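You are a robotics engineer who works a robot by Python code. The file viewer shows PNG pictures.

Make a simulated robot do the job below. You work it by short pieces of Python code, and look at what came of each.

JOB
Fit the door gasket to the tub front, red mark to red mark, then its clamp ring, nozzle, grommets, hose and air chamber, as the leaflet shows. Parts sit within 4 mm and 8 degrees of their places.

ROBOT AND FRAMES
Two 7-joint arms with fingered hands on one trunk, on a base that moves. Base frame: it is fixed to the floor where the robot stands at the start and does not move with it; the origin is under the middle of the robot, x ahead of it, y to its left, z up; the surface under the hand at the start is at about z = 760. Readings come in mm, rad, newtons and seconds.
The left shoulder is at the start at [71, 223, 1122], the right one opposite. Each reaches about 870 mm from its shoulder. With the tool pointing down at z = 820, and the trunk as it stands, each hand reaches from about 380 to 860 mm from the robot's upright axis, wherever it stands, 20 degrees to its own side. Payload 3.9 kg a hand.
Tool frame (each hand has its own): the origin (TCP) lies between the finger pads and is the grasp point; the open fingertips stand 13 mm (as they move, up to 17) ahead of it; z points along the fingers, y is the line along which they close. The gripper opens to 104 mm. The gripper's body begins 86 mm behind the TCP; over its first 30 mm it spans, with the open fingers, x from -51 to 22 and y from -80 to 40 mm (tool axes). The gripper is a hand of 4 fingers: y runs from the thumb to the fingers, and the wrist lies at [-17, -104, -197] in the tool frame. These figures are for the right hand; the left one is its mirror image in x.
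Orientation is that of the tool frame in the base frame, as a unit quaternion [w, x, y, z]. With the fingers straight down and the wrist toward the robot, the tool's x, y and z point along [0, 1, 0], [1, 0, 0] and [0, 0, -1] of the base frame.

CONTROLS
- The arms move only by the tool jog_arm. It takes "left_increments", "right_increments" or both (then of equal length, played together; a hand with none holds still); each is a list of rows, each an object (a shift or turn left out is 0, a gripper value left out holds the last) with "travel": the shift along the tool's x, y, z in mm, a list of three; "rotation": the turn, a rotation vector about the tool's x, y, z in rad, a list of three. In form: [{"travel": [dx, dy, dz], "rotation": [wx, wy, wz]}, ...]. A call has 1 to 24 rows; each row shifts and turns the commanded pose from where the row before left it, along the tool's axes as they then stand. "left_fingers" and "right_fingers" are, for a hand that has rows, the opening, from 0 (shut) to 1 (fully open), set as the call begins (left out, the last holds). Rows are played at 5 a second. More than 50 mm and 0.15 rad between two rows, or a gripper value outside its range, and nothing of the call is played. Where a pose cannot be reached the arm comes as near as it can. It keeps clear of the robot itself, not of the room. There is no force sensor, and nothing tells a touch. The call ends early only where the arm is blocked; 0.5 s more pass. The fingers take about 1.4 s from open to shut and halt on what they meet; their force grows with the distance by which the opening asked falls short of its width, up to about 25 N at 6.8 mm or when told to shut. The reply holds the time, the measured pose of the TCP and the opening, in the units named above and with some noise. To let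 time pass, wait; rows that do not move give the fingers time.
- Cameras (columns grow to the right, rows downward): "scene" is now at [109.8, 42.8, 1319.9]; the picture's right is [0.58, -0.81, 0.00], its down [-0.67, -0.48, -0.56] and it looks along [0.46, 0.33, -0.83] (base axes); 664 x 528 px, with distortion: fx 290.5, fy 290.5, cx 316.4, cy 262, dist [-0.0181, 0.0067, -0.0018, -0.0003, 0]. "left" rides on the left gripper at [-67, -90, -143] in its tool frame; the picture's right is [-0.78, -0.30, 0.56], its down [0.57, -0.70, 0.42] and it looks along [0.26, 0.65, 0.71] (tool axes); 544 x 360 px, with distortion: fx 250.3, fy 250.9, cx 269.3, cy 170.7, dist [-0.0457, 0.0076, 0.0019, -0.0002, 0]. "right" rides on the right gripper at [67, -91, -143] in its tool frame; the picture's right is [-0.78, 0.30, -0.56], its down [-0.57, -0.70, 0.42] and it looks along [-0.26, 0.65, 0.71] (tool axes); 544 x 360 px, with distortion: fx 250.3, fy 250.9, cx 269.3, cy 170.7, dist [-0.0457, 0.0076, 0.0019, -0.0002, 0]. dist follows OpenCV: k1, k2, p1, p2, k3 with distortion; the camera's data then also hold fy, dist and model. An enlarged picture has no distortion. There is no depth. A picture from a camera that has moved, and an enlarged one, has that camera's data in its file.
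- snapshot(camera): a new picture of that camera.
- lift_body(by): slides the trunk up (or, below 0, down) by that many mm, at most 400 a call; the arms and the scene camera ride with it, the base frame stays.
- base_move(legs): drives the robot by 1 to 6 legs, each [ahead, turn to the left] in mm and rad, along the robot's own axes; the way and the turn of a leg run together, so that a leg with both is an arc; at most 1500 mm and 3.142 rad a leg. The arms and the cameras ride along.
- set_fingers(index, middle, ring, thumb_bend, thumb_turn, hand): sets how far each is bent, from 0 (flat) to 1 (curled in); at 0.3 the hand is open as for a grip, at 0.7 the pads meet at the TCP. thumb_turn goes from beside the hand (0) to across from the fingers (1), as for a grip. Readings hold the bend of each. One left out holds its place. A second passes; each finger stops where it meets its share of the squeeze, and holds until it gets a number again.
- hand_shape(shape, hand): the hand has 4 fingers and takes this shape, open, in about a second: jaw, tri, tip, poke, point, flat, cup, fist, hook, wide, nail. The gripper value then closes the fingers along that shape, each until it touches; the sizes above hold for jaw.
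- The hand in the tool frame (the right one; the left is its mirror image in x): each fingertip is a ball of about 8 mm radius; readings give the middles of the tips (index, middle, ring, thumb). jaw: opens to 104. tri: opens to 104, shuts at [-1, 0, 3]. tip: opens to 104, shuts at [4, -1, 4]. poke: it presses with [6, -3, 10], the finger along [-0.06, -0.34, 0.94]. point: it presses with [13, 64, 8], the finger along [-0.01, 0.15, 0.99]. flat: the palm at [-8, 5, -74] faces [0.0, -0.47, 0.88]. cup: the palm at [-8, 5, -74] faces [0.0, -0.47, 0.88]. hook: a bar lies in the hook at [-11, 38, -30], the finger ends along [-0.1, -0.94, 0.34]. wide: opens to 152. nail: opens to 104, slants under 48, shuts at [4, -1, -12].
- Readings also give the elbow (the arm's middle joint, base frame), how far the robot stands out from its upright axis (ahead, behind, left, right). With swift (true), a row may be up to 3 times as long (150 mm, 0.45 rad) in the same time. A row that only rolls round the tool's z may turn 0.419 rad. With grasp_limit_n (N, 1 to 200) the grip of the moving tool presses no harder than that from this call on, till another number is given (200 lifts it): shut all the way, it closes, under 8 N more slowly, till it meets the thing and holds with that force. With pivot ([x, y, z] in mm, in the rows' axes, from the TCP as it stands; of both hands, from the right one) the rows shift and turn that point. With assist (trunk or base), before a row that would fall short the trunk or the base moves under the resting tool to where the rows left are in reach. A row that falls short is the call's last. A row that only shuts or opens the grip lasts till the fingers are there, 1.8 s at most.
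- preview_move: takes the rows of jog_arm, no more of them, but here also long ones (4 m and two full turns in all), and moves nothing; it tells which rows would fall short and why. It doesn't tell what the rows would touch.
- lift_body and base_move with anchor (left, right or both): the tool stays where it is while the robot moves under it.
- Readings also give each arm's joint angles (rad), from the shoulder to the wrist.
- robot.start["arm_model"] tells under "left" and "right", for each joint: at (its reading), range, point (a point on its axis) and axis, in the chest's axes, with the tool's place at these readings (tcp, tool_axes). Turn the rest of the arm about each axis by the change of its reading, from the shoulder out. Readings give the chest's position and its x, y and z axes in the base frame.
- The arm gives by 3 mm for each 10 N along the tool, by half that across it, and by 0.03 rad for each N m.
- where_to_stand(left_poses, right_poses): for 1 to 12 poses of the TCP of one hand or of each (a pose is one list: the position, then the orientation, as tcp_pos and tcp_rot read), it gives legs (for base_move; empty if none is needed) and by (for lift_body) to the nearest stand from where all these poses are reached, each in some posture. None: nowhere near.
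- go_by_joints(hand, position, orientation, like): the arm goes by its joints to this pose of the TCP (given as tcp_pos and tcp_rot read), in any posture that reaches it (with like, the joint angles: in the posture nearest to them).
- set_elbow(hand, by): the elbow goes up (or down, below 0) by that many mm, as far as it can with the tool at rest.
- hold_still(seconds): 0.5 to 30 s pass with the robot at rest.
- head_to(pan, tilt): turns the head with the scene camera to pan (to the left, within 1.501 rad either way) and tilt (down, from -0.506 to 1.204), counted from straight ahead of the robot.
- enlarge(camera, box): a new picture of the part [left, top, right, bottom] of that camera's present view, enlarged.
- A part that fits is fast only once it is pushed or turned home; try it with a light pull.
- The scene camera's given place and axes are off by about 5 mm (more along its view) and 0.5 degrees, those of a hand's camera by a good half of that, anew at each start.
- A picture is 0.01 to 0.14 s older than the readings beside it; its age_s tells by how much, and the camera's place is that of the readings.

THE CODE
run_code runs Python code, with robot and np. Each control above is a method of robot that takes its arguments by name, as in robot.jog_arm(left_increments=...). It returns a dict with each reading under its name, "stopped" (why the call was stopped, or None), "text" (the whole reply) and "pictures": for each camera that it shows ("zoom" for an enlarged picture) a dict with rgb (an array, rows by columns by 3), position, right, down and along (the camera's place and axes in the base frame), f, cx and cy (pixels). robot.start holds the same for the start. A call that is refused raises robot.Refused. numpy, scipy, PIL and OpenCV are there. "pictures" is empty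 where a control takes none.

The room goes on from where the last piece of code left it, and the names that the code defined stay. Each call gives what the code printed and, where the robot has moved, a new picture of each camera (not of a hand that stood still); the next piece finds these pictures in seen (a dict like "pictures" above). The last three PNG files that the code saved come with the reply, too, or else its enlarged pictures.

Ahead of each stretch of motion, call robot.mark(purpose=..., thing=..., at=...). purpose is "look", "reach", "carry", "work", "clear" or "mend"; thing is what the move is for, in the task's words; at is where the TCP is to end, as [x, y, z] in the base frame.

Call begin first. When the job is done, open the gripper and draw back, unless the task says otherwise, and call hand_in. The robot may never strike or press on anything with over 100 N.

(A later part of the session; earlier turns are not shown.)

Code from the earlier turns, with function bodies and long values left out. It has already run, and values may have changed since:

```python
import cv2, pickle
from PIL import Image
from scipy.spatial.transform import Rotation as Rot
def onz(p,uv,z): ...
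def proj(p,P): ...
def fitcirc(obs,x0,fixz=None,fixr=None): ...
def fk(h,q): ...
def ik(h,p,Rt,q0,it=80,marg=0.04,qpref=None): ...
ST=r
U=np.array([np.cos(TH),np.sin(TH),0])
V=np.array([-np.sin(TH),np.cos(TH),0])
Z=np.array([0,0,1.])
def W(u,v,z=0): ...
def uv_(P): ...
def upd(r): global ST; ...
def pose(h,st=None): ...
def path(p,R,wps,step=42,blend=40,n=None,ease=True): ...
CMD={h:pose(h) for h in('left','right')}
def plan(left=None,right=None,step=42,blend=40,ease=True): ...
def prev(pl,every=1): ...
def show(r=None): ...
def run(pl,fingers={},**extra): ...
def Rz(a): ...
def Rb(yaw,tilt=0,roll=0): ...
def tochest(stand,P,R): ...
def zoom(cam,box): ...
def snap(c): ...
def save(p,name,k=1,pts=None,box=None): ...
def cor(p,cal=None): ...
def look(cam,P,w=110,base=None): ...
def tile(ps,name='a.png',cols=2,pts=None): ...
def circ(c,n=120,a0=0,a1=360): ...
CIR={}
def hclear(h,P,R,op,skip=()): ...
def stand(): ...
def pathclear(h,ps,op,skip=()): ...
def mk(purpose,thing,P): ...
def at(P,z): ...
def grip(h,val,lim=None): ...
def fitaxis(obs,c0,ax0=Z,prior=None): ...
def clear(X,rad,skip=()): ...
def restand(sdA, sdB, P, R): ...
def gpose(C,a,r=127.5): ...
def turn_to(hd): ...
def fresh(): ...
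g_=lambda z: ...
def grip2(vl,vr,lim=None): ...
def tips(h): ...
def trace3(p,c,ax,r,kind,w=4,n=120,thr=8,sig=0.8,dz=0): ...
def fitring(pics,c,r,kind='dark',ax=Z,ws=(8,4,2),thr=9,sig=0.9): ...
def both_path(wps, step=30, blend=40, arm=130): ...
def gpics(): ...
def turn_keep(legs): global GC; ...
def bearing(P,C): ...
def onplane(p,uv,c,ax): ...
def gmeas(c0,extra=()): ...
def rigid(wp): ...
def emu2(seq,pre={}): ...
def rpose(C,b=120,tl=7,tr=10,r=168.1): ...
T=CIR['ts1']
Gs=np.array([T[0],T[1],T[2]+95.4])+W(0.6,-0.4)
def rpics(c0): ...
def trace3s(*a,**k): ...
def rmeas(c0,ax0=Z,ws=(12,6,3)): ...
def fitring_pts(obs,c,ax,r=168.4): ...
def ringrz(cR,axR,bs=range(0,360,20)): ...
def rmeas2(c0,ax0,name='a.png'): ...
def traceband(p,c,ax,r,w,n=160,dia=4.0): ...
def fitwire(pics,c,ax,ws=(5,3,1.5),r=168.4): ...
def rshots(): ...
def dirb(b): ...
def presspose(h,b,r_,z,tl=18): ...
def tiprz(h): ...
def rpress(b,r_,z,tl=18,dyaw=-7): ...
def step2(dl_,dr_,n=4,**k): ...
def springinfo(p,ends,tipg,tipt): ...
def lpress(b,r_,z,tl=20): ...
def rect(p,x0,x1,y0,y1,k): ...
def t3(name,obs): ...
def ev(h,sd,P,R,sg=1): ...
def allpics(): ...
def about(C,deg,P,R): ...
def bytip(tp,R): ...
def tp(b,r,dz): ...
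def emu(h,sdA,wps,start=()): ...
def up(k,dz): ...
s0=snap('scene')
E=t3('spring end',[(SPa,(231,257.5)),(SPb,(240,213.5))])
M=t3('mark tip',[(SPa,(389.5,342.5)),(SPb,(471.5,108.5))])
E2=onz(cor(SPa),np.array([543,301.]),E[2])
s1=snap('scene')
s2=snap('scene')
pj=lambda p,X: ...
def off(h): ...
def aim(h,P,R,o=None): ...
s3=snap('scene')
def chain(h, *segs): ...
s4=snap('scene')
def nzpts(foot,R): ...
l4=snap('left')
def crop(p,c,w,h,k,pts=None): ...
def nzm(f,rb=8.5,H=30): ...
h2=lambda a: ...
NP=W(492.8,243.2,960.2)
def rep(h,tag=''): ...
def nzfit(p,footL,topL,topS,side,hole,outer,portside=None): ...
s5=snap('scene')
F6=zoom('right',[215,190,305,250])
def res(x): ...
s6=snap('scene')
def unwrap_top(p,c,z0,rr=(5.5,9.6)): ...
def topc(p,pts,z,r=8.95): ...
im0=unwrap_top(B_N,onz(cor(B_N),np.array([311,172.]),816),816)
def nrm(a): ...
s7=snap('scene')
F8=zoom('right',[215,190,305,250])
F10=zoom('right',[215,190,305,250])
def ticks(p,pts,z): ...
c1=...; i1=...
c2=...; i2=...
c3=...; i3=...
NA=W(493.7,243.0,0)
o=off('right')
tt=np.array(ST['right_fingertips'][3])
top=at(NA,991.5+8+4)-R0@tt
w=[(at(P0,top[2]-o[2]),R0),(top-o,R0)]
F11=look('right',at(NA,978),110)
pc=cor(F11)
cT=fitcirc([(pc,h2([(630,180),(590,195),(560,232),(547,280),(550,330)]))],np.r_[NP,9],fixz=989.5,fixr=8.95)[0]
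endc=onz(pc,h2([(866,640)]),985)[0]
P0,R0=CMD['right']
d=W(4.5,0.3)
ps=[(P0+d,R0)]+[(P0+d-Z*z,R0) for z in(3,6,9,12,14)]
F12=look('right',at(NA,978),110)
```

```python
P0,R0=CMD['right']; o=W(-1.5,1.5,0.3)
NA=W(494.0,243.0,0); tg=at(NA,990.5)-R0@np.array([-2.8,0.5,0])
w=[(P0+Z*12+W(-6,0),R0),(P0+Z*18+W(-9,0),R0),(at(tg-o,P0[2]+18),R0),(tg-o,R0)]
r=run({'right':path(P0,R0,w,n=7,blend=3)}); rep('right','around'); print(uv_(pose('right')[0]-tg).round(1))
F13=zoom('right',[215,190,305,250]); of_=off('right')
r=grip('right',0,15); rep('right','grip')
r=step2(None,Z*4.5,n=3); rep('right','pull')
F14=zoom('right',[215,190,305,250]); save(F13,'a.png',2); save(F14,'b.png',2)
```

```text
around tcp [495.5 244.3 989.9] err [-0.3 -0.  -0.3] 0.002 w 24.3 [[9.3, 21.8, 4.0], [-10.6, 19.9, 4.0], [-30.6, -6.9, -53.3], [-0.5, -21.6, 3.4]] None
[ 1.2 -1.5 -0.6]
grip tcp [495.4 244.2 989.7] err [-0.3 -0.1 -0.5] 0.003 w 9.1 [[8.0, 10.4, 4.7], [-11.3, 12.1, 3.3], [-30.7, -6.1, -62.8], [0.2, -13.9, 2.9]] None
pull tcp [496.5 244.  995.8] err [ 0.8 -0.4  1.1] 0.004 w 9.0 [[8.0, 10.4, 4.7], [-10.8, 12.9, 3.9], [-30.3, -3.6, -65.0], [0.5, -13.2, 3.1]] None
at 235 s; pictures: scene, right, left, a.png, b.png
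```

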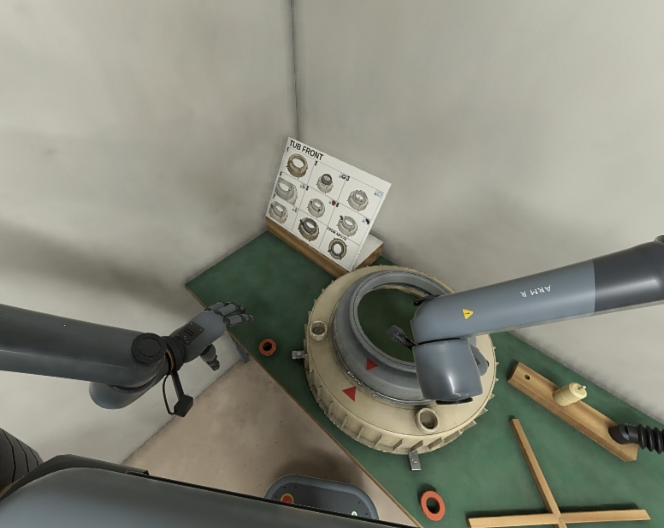

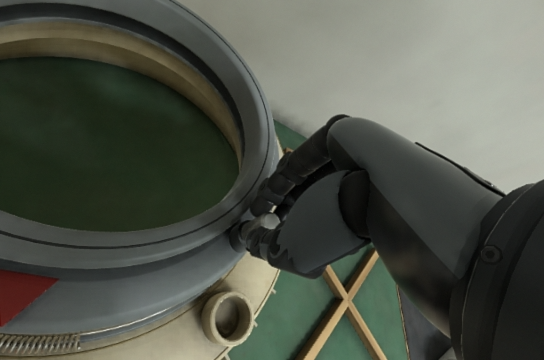

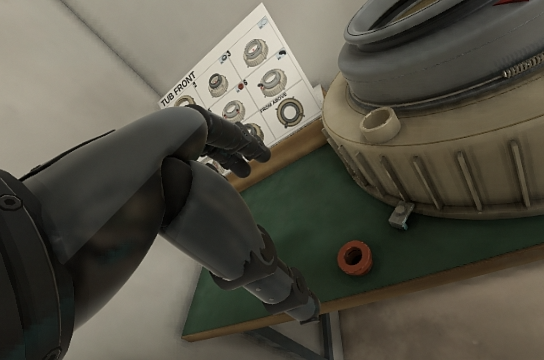

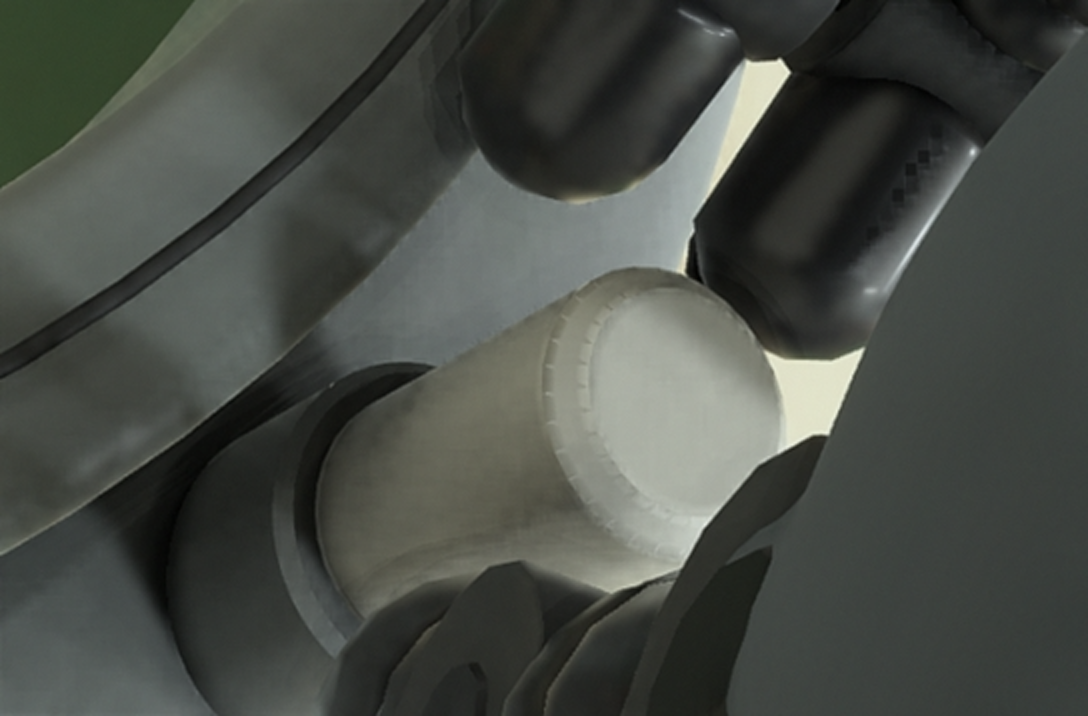

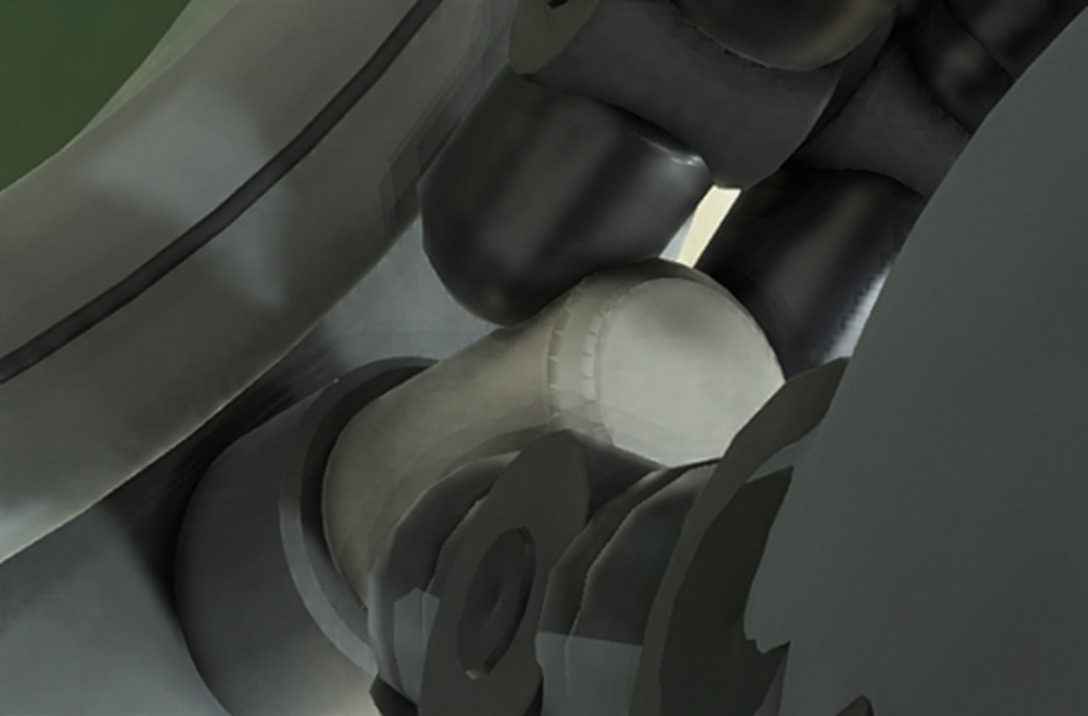

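```python
l8=snap('left'); s8=snap('scene'); r8=snap('right')
a=zoom('left',[330,0,544,140]); b=look('right',tp(215,172,8),200,r8); c=look('scene',tp(190,172,8),90,s8)
ims=[a,b,c,{'rgb':cv2.resize(l4['rgb'][0:140,330:544],(544,356),interpolation=cv2.INTER_CUBIC)}]
tile(ims,'a.png',2,[None,None,pj(c,np.array([E,E2,M])),None])
print(ST['right_tcp_pos'])
```

```text
[428.9, 349.4, 995.8]
at 235 s; pictures: a.png
```

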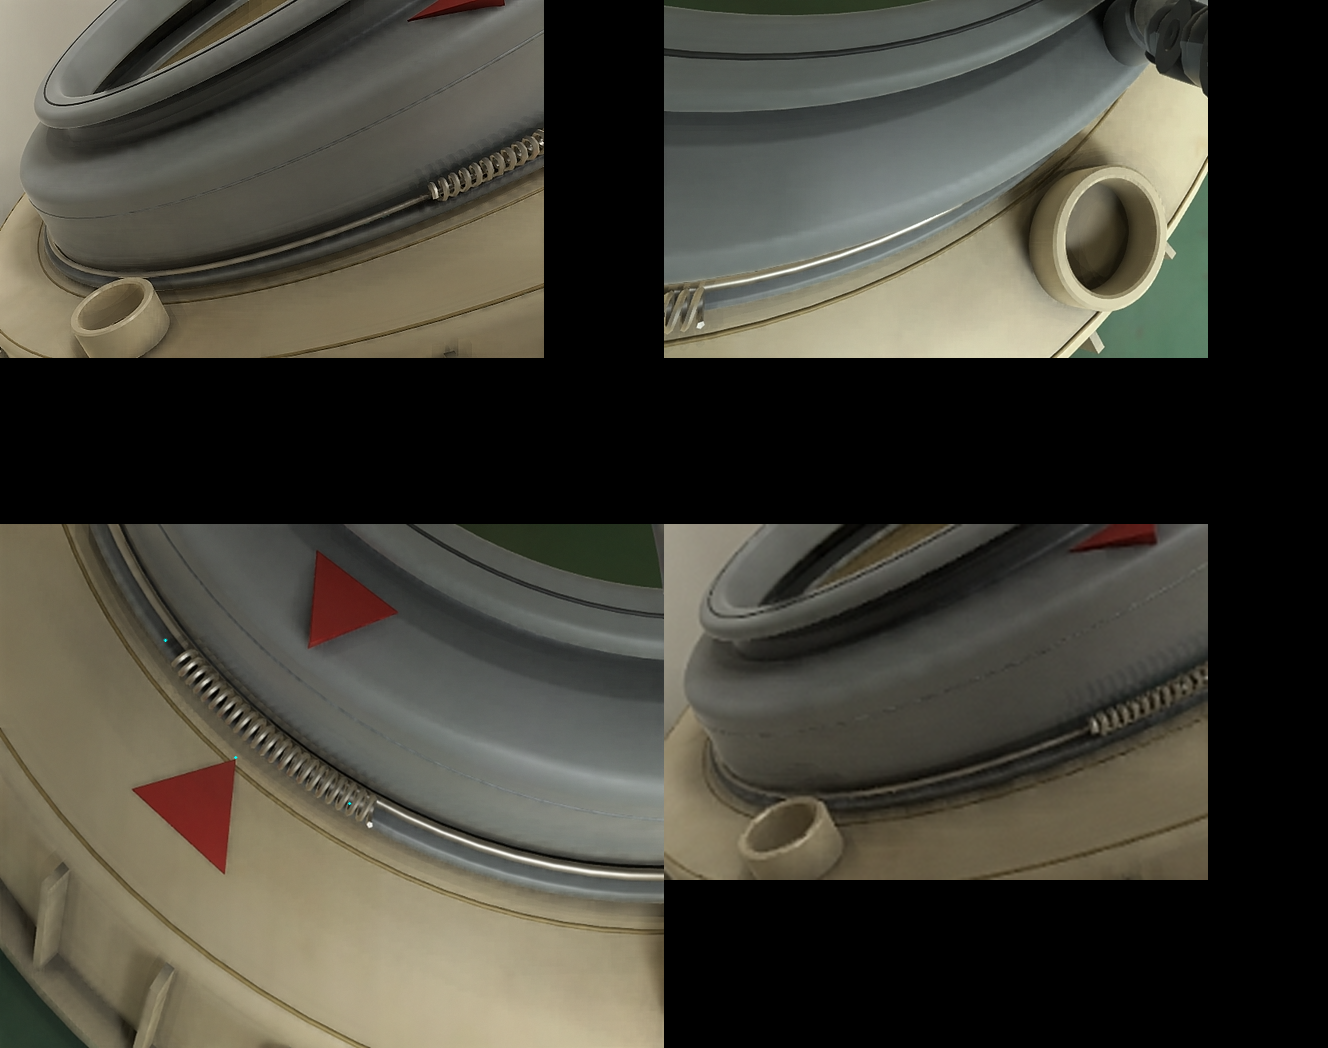

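```python
def rect(p,c,z,size=130,k=3):
    g=np.arange(size*k)/k-size/2; A,B=np.meshgrid(-g,-g,indexing='ij')
    X=at(c,z)+A.reshape(-1,1)*U+B.reshape(-1,1)*V; uv=proj(cor(p),X)
    return {'rgb':cv2.remap(p['rgb'],uv[:,0].reshape(A.shape).astype(np.float32),uv[:,1].reshape(A.shape).astype(np.float32),cv2.INTER_CUBIC)}
def redc(p,P,rad=10):
    c=pj(p,P); im=p['rgb'].astype(float); Y,X=np.mgrid[:im.shape[0],:im.shape[1]]
    w=np.clip((im[...,0]-im[...,1])/(im.sum(2)+1)-0.08,0,None)*(np.hypot(X-c[0],Y-c[1])<rad)
    return np.array([(w*X).sum(),(w*Y).sum()])/w.sum()
gm=tp(180,153,60); tm=tp(180,203,0)
for n,p in[('s0',s0),('s1',s1),('s2',s2),('s3',s3),('s4',s4),('s5',s5),('s6',s6),('s7',s7),('s8',s8)]:
    a=onz(cor(p),redc(p,gm,13),gm[2]); b=onz(cor(p),redc(p,tm,13),tm[2])
    print(n,p['st']['time'],'gasket mark',uv_(a)[:2].round(1),'tub mark',uv_(b)[:2].round(1),'diff',uv_(a-b)[:2].round(1))
tile([rect(p,tp(180,175,0),T[2]+12) for p in(s0,s1,s2,s5,s7,s8)],'a.png',3)
```

```text
s0 168.4 gasket mark [437.  370.6] tub mark [380.6 369. ] diff [56.4  1.6]
s1 189.7 gasket mark [436.5 370.3] tub mark [380.7 369. ] diff [55.8  1.3]
s2 201.9 gasket mark [436.7 369.1] tub mark [380.1 368.9] diff [56.6  0.2]
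s3 207.3 gasket mark [436.7 369.3] tub mark [380. 369.] diff [56.6  0.2]
s4 210.8 gasket mark [436.5 369.3] tub mark [380.  368.9] diff [56.6  0.3]
s5 215.6 gasket mark [436.2 369.4] tub mark [379.8 369.1] diff [56.4  0.3]
s6 218.0 gasket mark [436.8 369.2] tub mark [379.9 369.1] diff [56.8  0.1]
s7 219.3 gasket mark [436.6 369.3] tub mark [380. 369.] diff [56.6  0.3]
s8 234.9 gasket mark [438.3 365.8] tub mark [380.1 369. ] diff [58.2 -3.2]
at 235 s; pictures: a.png
```

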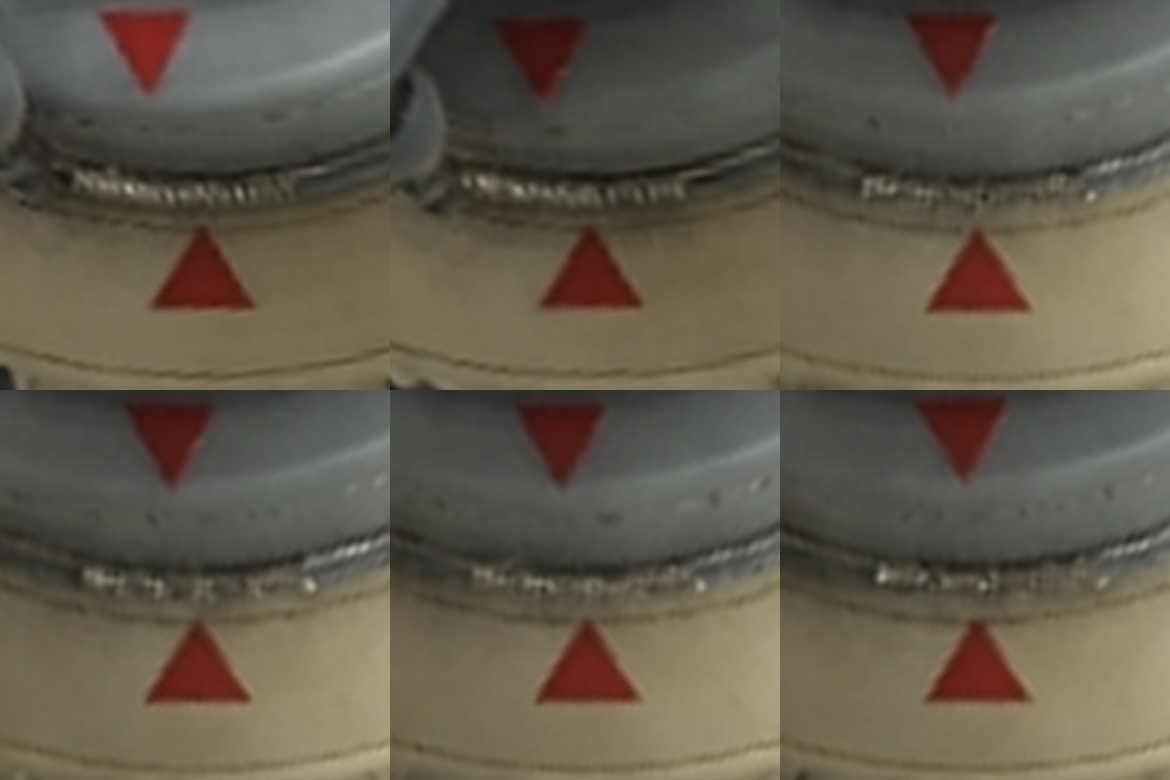

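```python
P0,R0=CMD['right']; mk('mend','door gasket',about(Gs,-1.6,*pose('right'))[0]-Z*6)
Pn,Rn=about(Gs,-1.6,P0,R0)
Ph,Rh=about(Gs,-0.8,P0,R0)
r=run({'right':[(Ph-Z*0.5,Rh),(Pn-Z*1.5,Rn),(Pn-Z*3.5,Rn),(Pn-Z*5.5,Rn)]}); rep('right','set down')
def marks(p=None):
    p=p or snap('scene'); z=look('scene',tp(180,178,25),70,p)
    a=onz(cor(p),redc(p,gm,13),gm[2]); b=onz(cor(p),redc(p,tm,13),tm[2]); print('marks diff',uv_(a-b)[:2].round(1),'(seated, aligned: 56.6, 0.25)')
    return z
z=marks(); a=zoom('left',[330,0,544,140]); tile([z,a],'a.png')
```

```text
set down tcp [492.6 244.5 990.2] err [ 0.3 -2.2  1. ] 0.004 w 9.9 [[8.1, 10.6, 3.0], [-10.8, 12.9, 3.9], [-30.3, -3.6, -65.0], [0.1, -13.6, 1.8]] None
marks diff [56.2 -0. ] (seated, aligned: 56.6, 0.25)
at 236 s; pictures: scene, right, a.png
```

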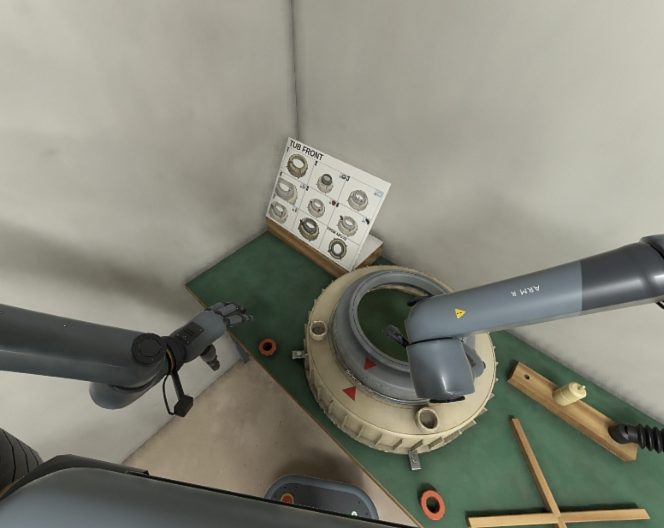

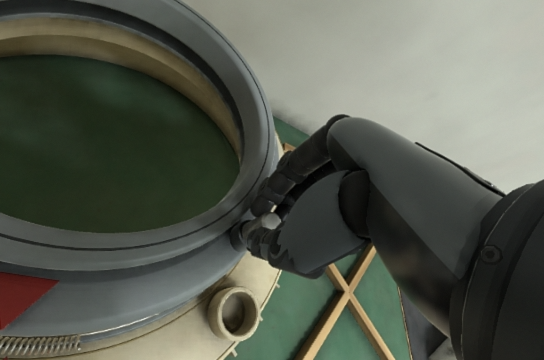

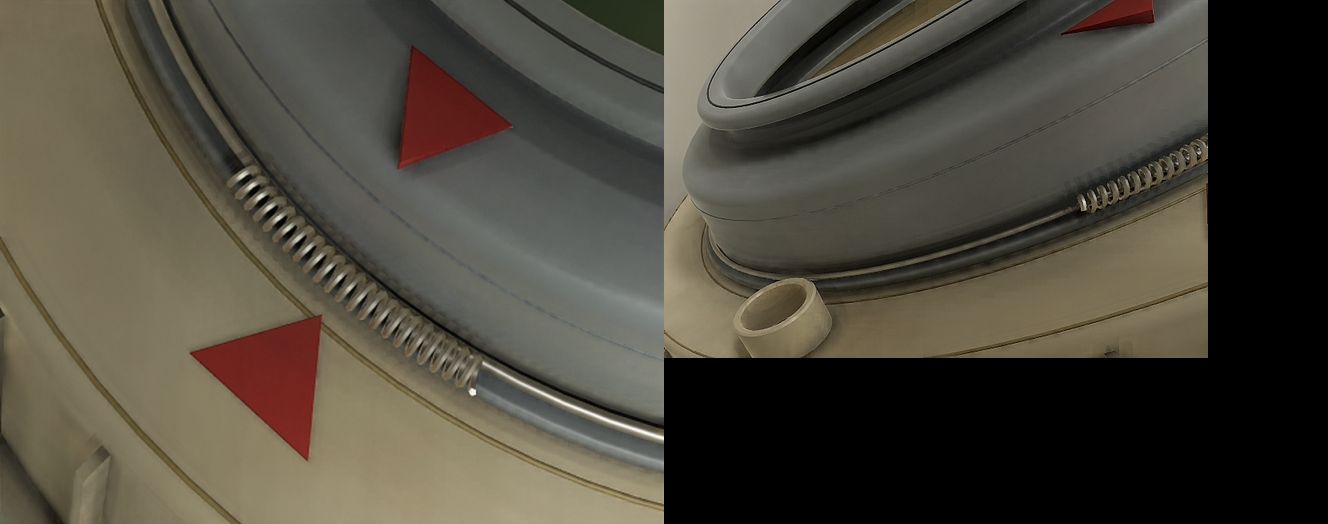

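```python
P0,R0=CMD['right']; d=W(0.4,-1.6)
ps=[(P0+d,R0)]+[(P0+d-Z*z,R0) for z in(3,6,9,9)]
r=run({'right':ps}); rep('right','press'); F15=zoom('right',[215,190,305,250]); z1=marks(); a1_=zoom('left',[330,0,544,140])
r=step2(None,Z*14.5,n=5); rep('right','pull'); F16=zoom('right',[215,190,305,250]); z2=marks(); a2_=zoom('left',[330,0,544,140])
tile([F15,F16,a1_,a2_],'a.png')
```

```text
press tcp [492.3 245.1 988.6] err [-0.4 -0.   8.4] 0.008 w 10.9 [[8.7, 10.5, 2.8], [-10.3, 13.2, 2.9], [-30.3, -3.6, -65.0], [0.1, -13.6, 1.8]] None
marks diff [56.7 -0.3] (seated, aligned: 56.6, 0.25)
pull tcp [493.4 243.9 993.7] err [ 0.7 -1.3 -1. ] 0.003 w 10.3 [[7.8, 11.5, 2.8], [-10.5, 13.0, 4.4], [-30.3, -3.6, -65.0], [0.1, -13.6, 1.8]] None
marks diff [58.3 -1.7] (seated, aligned: 56.6, 0.25)
at 239 s; pictures: scene, right, a.png
```

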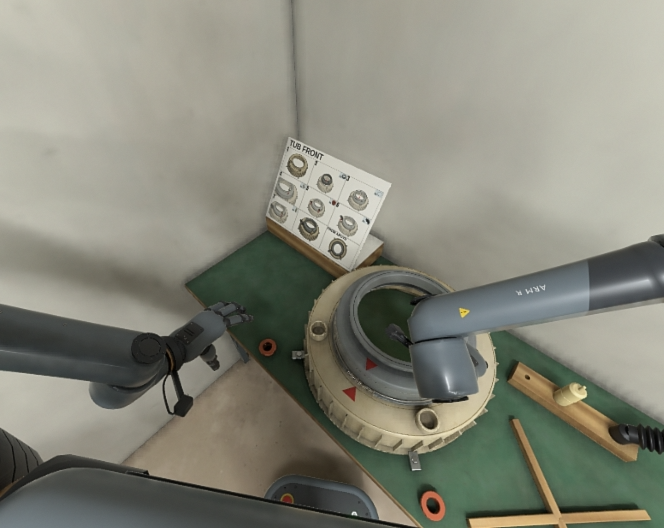

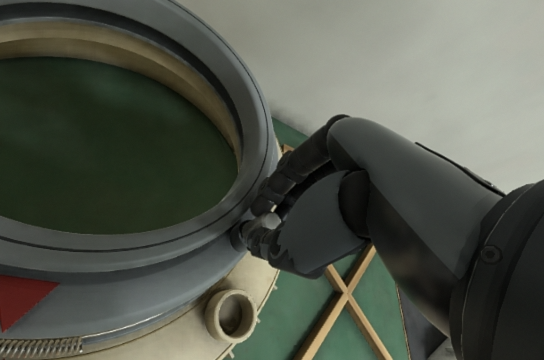

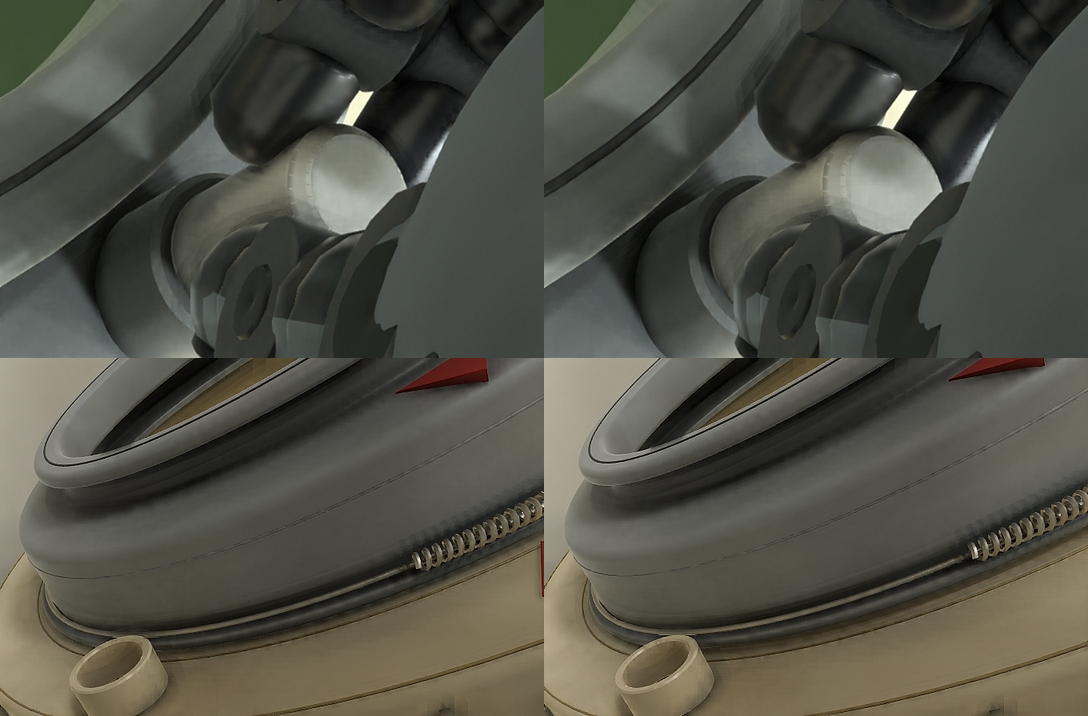

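```python
rows={}
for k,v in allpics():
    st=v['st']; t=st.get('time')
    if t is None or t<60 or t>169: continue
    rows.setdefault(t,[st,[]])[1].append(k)
for t in sorted(rows):
    st,ks=rows[t]; o=[]
    for h in('left','right'):
        P=np.array(st[h+'_tcp_pos']); o.append(f"{h[0]} b{bearing(P,Gs)%360:5.0f} r{np.hypot(*(P-Gs)[:2]):6.1f} z{P[2]-T[2]:6.1f} w{st[h+'_gripper_width']:5.1f}")
    print(t,' | '.join(o),ks[:5])
```

```text
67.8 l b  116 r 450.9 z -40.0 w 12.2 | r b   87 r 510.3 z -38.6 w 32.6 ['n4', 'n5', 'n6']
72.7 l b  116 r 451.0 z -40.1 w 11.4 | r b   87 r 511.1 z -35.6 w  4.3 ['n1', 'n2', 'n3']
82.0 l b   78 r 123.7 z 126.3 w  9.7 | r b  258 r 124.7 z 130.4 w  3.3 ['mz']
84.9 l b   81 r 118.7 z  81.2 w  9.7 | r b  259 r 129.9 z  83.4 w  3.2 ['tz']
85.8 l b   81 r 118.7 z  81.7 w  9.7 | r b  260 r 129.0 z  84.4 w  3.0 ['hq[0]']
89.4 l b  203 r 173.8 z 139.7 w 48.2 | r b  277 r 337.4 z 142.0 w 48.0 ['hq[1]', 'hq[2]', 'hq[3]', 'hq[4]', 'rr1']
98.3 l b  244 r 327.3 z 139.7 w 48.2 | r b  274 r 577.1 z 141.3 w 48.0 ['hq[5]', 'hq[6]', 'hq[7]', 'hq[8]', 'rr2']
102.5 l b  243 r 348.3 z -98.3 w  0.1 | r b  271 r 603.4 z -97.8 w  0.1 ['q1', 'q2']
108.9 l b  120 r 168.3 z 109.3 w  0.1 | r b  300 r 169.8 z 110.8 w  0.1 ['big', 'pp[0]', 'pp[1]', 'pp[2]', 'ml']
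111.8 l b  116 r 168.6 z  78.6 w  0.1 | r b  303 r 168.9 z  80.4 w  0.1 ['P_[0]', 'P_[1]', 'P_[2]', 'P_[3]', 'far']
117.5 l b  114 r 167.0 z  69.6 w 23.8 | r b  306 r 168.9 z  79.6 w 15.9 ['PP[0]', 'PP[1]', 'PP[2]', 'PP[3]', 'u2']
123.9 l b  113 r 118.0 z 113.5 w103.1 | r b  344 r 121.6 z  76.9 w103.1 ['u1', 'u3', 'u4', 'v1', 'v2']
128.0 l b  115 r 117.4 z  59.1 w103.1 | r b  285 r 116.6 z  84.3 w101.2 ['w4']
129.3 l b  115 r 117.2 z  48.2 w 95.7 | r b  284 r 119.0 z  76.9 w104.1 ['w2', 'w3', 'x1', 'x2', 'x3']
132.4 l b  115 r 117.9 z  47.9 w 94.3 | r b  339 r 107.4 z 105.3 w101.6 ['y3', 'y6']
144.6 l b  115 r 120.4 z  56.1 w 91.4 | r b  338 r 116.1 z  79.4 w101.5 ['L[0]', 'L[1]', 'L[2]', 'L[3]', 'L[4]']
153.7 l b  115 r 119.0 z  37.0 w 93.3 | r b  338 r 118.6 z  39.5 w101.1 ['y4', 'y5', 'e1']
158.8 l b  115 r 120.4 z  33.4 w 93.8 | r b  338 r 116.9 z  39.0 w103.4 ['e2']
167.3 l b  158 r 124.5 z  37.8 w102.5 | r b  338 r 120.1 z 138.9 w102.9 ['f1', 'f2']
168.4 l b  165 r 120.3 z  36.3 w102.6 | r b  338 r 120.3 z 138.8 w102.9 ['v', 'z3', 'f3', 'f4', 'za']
at 239 s; pictures: none, as the robot has not moved
```

```python
sd=stand(); C=Rz(sd[2]+13); cp=np.array(ST['chest position'])
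def fkw(h,q):
    P,R,pts,axs=fk(h,q); return C@P+cp,C@R,pts@C.T+cp
ql=np.array(ST['left_joint angles'])
RLp=Rb(50); PLp=at(Gs,T[2]+95.5+15)+dirb(55)*101
for P,R in[(W(330,640,1040),Rb(42)),(W(380,620,1060),Rb(42)),(W(300,660,1000),Rb(42)),(W(420,580,1070),Rb(45))]:
    Pc,Rc=tochest(sd,P,R)
    for q0 in([1.2,1.0,-1.2,2.0,1.6,-1.3,1.0],[1.4,1.3,-1.8,2.0,1.6,-1.2,1.0]):
        q,e=ik('left',Pc,Rc,np.array(q0),qpref=np.array(q0))
        tr=[fkw('left',ql+(q-ql)*t) for t in np.linspace(0,1,15)]
        print(uv_(P),q.round(2),round(e,1),'clear',round(min(hclear('left',a,b,104) for a,b,_ in tr)),'mid',uv_(tr[7][0]).round(),'zmin',round(min(a[2] for a,_,_ in tr)))
print(ev('left',sd,PLp,RLp,-1))
```

```text
[ 330.  640. 1040.] [ 0.66  1.52 -1.27  2.47  0.35 -1.12  1.65] 0.0 clear 91 mid [ 269.  480. 1000.] zmin 988
[ 330.  640. 1040.] [ 1.09  1.57 -1.73  2.47  0.32 -1.04  1.79] 0.0 clear 101 mid [ 264.  494. 1002.] zmin 988
[ 380.  620. 1060.] [ 0.81  1.34 -1.27  2.4   0.46 -1.27  1.62] 0.0 clear 79 mid [ 283.  468. 1001.] zmin 988
[ 380.  620. 1060.] [ 1.2   1.4  -1.68  2.41  0.48 -1.15  1.79] 0.0 clear 89 mid [ 280.  484. 1006.] zmin 988
[ 300.  660. 1000.] [ 0.53  1.57 -1.29  2.4   0.2  -0.98  1.69] 0.0 clear 90 mid [262. 498. 984.] zmin 965
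[ 300.  660. 1000.] [ 0.97  1.61 -1.77  2.4   0.15 -0.93  1.84] 0.0 clear 100 mid [254. 511. 985.] zmin 966
[ 420.  580. 1070.] [ 0.96  1.13 -1.33  2.34  0.51 -1.45  1.72] 0.0 clear 64 mid [284. 451. 995.] zmin 988
[ 420.  580. 1070.] [ 1.3   1.19 -1.68  2.35  0.58 -1.31  1.89] 0.0 clear 74 mid [ 284.  466. 1003.] zmin 988
-0.59
at 239 s; pictures: none, as the robot has not moved
```

```python
P0,R0=CMD['right']; Pn,Rn=about(Gs,-0.55,P0,R0)
mk('mend','door gasket',pose('right')[0]-Z*4)
r=run({'right':[(Pn-Z*2,Rn),(Pn-Z*4.6,Rn)]}); rep('right','down'); marks()
def R2q(R): q=Rot.from_matrix(R).as_quat(); return [float(q[3]),float(q[0]),float(q[1]),float(q[2])]
Pl1=W(400,600,1065); Rl1=Rb(44)
Pc,Rc=tochest(stand(),Pl1,Rl1); q0=np.array([1.1,1.3,-1.6,2.35,0.5,-1.3,1.75]); q,e=ik('left',Pc,Rc,q0,qpref=q0); print(q.round(2),e)
mk('mend','door gasket',PLp)
r=upd(robot.go_by_joints(hand='left',position=[float(x) for x in Pl1],orientation=R2q(Rl1),like=[float(x) for x in q])); CMD['left']=(Pl1,Rl1)
r=upd(robot.hand_shape(shape='tri',hand='left')); show(); marks()
```

```text
down tcp [491.7 245.2 991.2] err [ 0.1 -0.8  1.1] 0.004 w 10.3 [[7.8, 11.5, 2.8], [-10.5, 13.0, 4.4], [-30.3, -3.6, -65.0], [0.1, -13.6, 1.8]] None
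marks diff [56.4 -0.3] (seated, aligned: 56.6, 0.25)
[ 1.13  1.29 -1.55  2.39  0.52 -1.29  1.79] 4.645964745901649e-14
left uv [ 400.   600.  1064.7] err [ 0.  -0.  -0.3] 0.007 w 100.7 q [1.056, 1.26, -1.484, 2.363, 0.51, -1.3, 1.756] elb [  26.  721. 1346.]
right uv [491.5 245.2 991.4] err [ 0.1 -0.8  1.3] 0.004 w 9.1 q [1.588, 1.011, -2.026, 2.257, -2.239, 1.47, -0.51] elb [ 559.   70. 1418.]
base [28.4, 213.8, 0.823] chest [26.7, 212.2, 1357.6] out [572.0, 235.0, 528.0, 457.0] t 243.7 stopped None
marks diff [56.4 -0. ] (seated, aligned: 56.6, 0.25)
at 244 s; pictures: scene, left, 624_zoom.png, 628_zoom.png
```

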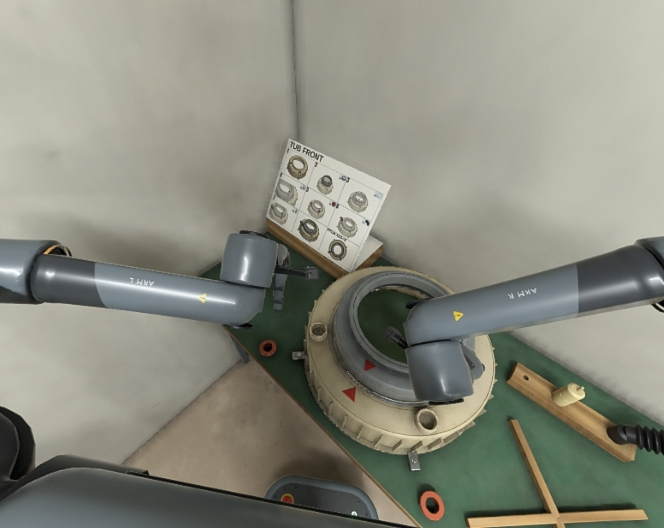

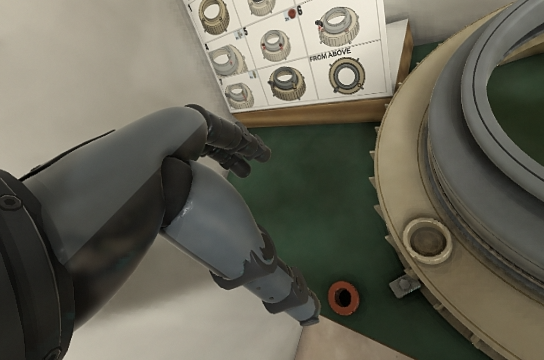

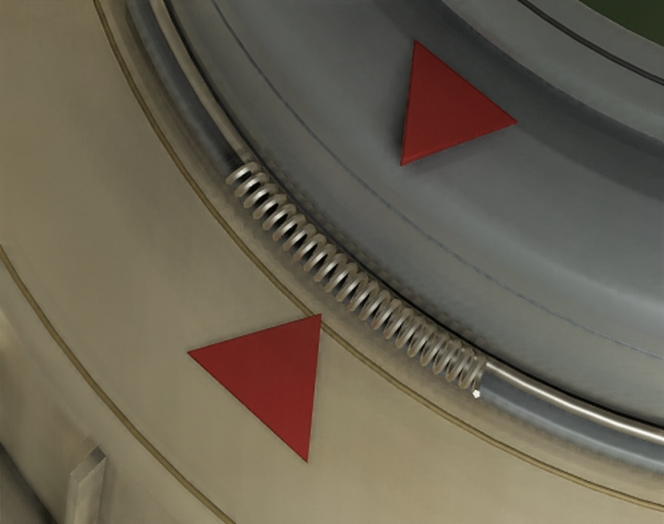

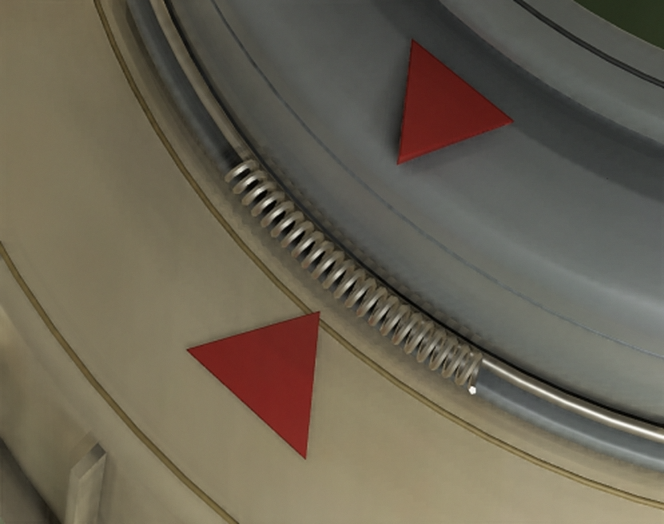

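```python
l9=snap('left'); H_G=look('left',W(346,632,778),80,l9); H_L=look('left',CIR['pLi'][:3],100,l9)
RLp=Rb(58); PLp=at(Gs,993)+dirb(68)*129-RLp@np.array([0,29,0])
wl=[(W(520,520,1050),Rb(52)),(PLp+Z*22,RLp),(PLp,RLp)]
pl=plan(left=wl,blend=25); n=len(pl['left'])
P0,R0=CMD['right']; Pr=P0+dirb(65)*4.5+Z*1.5
pl['right']=[(P0,R0)]*(n-2)+[((P0+Pr)/2,R0),(Pr,R0)]
print(prev(pl).split('\n')[0],pathclear('left',wl,42))
r=run(pl,{'left':0.4,'right':0.6}); rep('left'); rep('right')
for h in('left','right'): print(h,np.round(tiprz(h),1).tolist(),[round(bearing(x,Gs)%360) for x in tips(h)])
```

```text
every row is in reach 9.6
 tcp [615.3 464.8 994.2] err [1.5 1.5 1.2] 0.006 w 41.3 [[-8.8, 28.4, 3.5], [11.0, 29.2, 4.1], [29.6, -7.4, -54.6], [0.7, -29.4, 2.9]] None
 tcp [493.  248.9 992.5] err [-0.4 -1.2  0.9] 0.004 w 61.4 [[10.1, 39.4, 4.2], [-10.8, 38.9, 3.6], [-30.2, -6.9, -53.2], [-0.6, -40.3, 2.8]] None
left [[129.2, 133.5, 106.2, 74.3], [112.8, 112.3, 171.2, 113.7]] [64, 72, 87, 76]
right [[129.9, 150.8, 178.7, 166.6], [110.5, 111.2, 168.1, 112.0]] [249, 249, 235, 221]
at 246 s; pictures: scene, right, left, 631_zoom.png, 632_zoom.png
```

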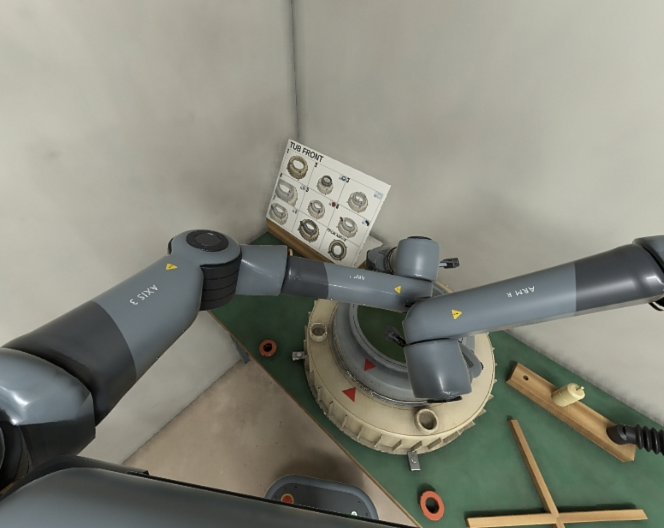

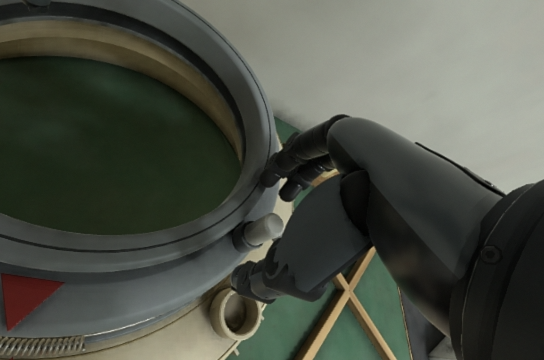

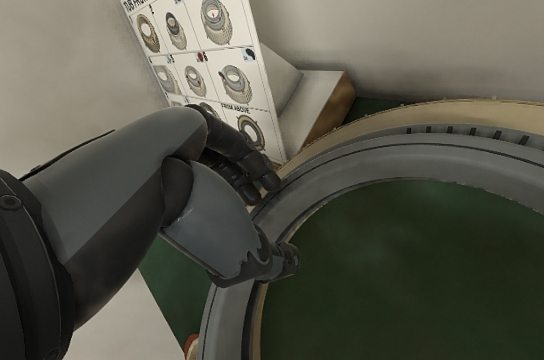

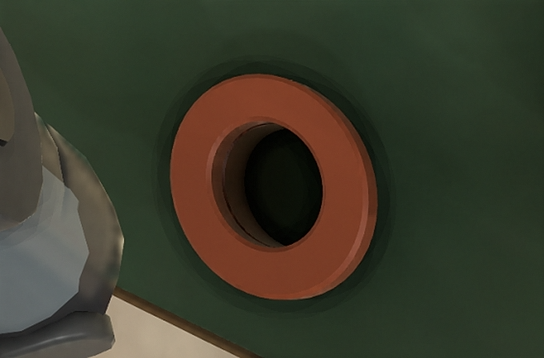

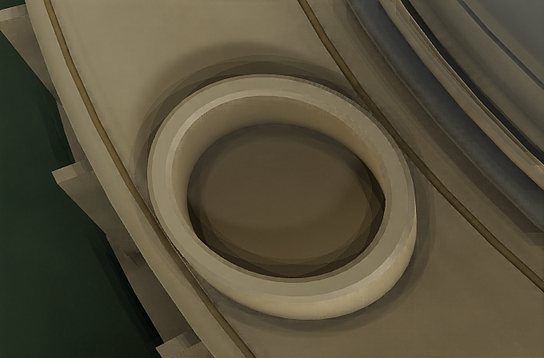

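```python
mk('work','door gasket',pose('right')[0]-Z*4)
z0=marks(); b0=look('right',tp(190,172,8),110)
r=step2(-Z*13.5,-Z*11.5,n=5); rep('left'); rep('right')
for h in('left','right'): print(h,np.round(tiprz(h),1).tolist())
z1=marks(); b1=look('right',tp(190,172,8),110)
tile([z0,z1,b0,b1],'a.png')
```

```text
marks diff [56.6  0.2] (seated, aligned: 56.6, 0.25)
 tcp [614.5 464.3 987.8] err [0.7 1.  8.3] 0.016 w 42.3 [[-8.8, 28.4, 3.5], [11.0, 29.2, 4.1], [29.6, -7.4, -54.6], [0.7, -29.4, 2.9]] None
 tcp [491.9 250.8 987.4] err [-1.5  0.7  7.3] 0.023 w 61.7 [[10.1, 39.4, 4.2], [-10.8, 38.9, 3.6], [-30.2, -6.9, -53.2], [-0.6, -40.3, 2.8]] None
left [[128.4, 132.8, 105.0, 73.6], [107.0, 106.3, 164.4, 106.7]]
right [[128.5, 149.4, 179.0, 166.1], [106.4, 106.8, 162.4, 106.0]]
marks diff [56.6  0.4] (seated, aligned: 56.6, 0.25)
at 247 s; pictures: scene, right, left, a.png
```

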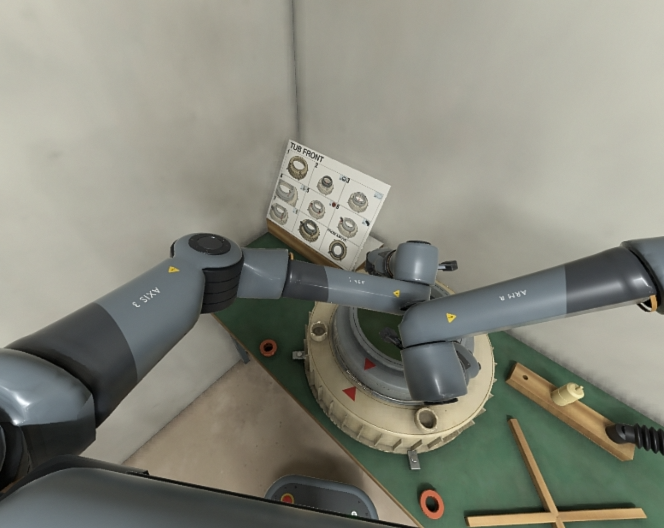

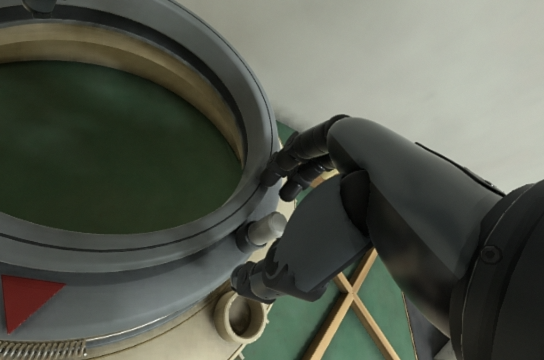

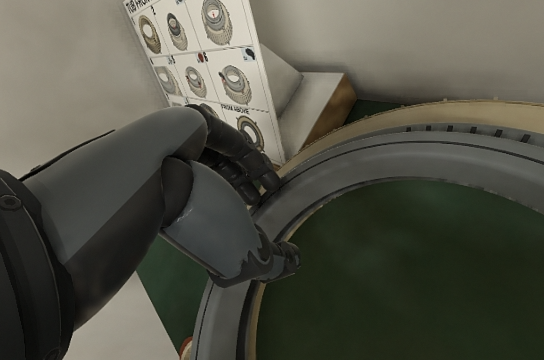

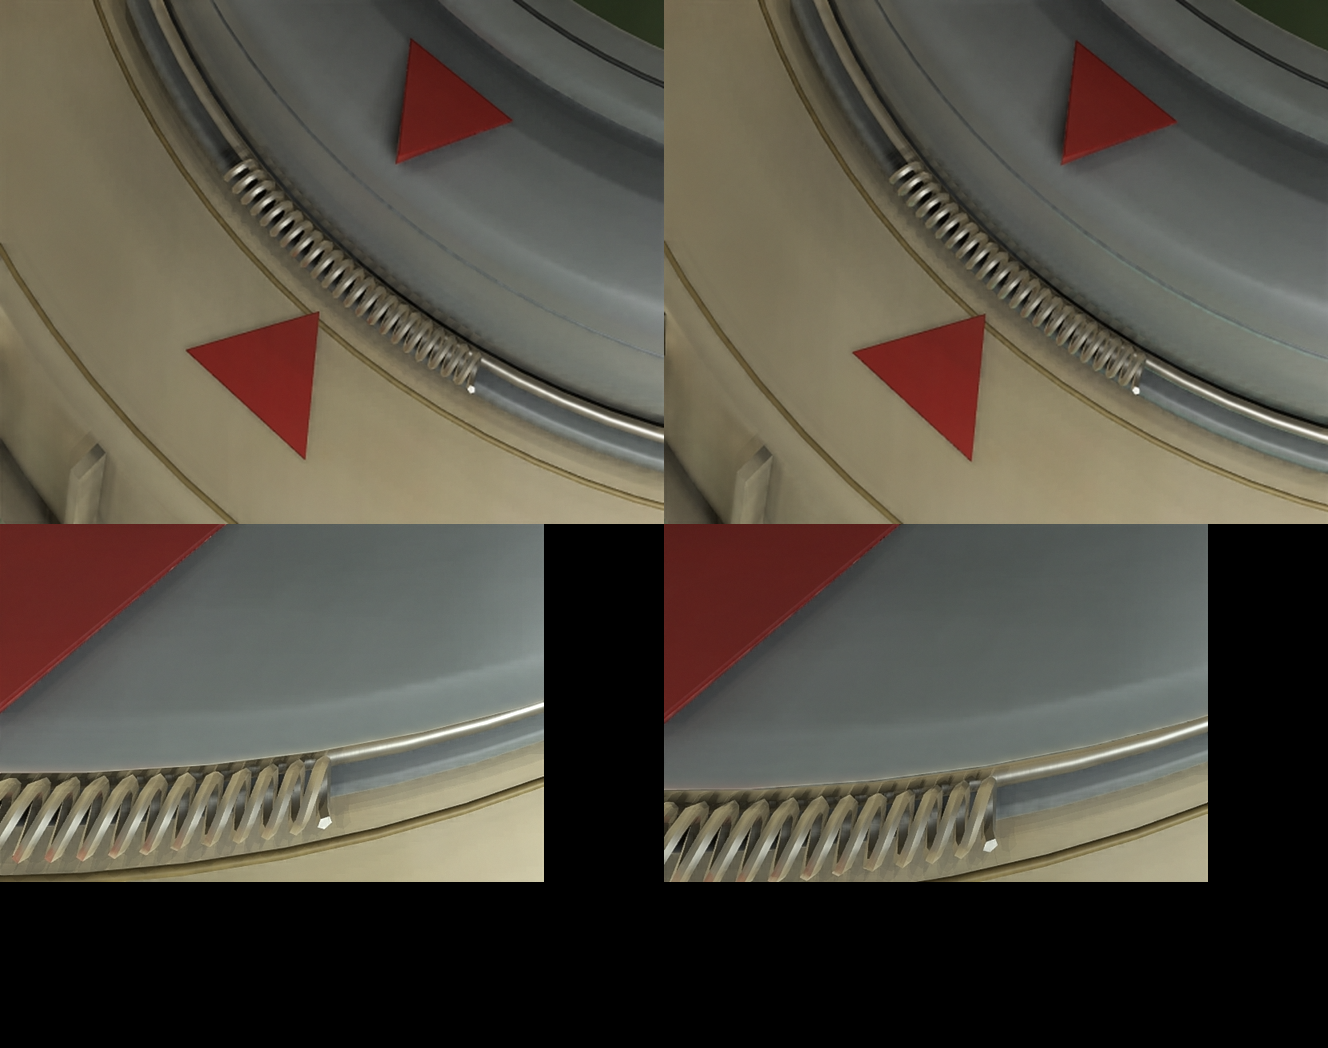

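```python
P0,R0=CMD['right']; o=W(-0.3,-0.8,0.9)
tg=at(W(493.3,243.0),991)-R0@np.array([-2.8,0.5,0])
Pl0,Rl0=CMD['left']
pl={'right':[(P0+Z*6,R0),(at(P0,tg[2]-o[2]),R0),(tg-o,R0)],'left':[(Pl0+Z*z,Rl0) for z in(6,12,16)]}
r=run(pl,{'right':0.3}); rep('right','around')
r=grip('right',0,15); rep('right','grip'); z0=marks()
r=step2(None,Z*4.5,n=3); rep('right','pull'); z1=marks()
tile([z0,z1],'a.png')
```

```text
around tcp [491.3 245.7 990.8] err [-2.7 -0.9  0.7] 0.003 w 31.1 [[9.4, 22.8, 3.8], [-10.5, 23.9, 4.2], [-30.2, -6.9, -53.2], [0.5, -23.9, 3.2]] None
grip tcp [492.7 247.2 990. ] err [-1.2  0.6 -0.1] 0.003 w 10.7 [[8.9, 10.7, 3.4], [-10.8, 14.4, 4.2], [-31.0, -7.2, -58.3], [0.5, -13.8, 2.5]] None
marks diff [56.5  0.4] (seated, aligned: 56.6, 0.25)
pull tcp [493.3 247.1 995.7] err [-0.6  0.4  1.1] 0.002 w 9.8 [[7.8, 8.9, 2.2], [-10.8, 14.4, 4.2], [-30.3, -4.7, -64.3], [0.5, -13.8, 2.5]] None
marks diff [56.6  0.5] (seated, aligned: 56.6, 0.25)
at 252 s; pictures: scene, right, left, a.png
```

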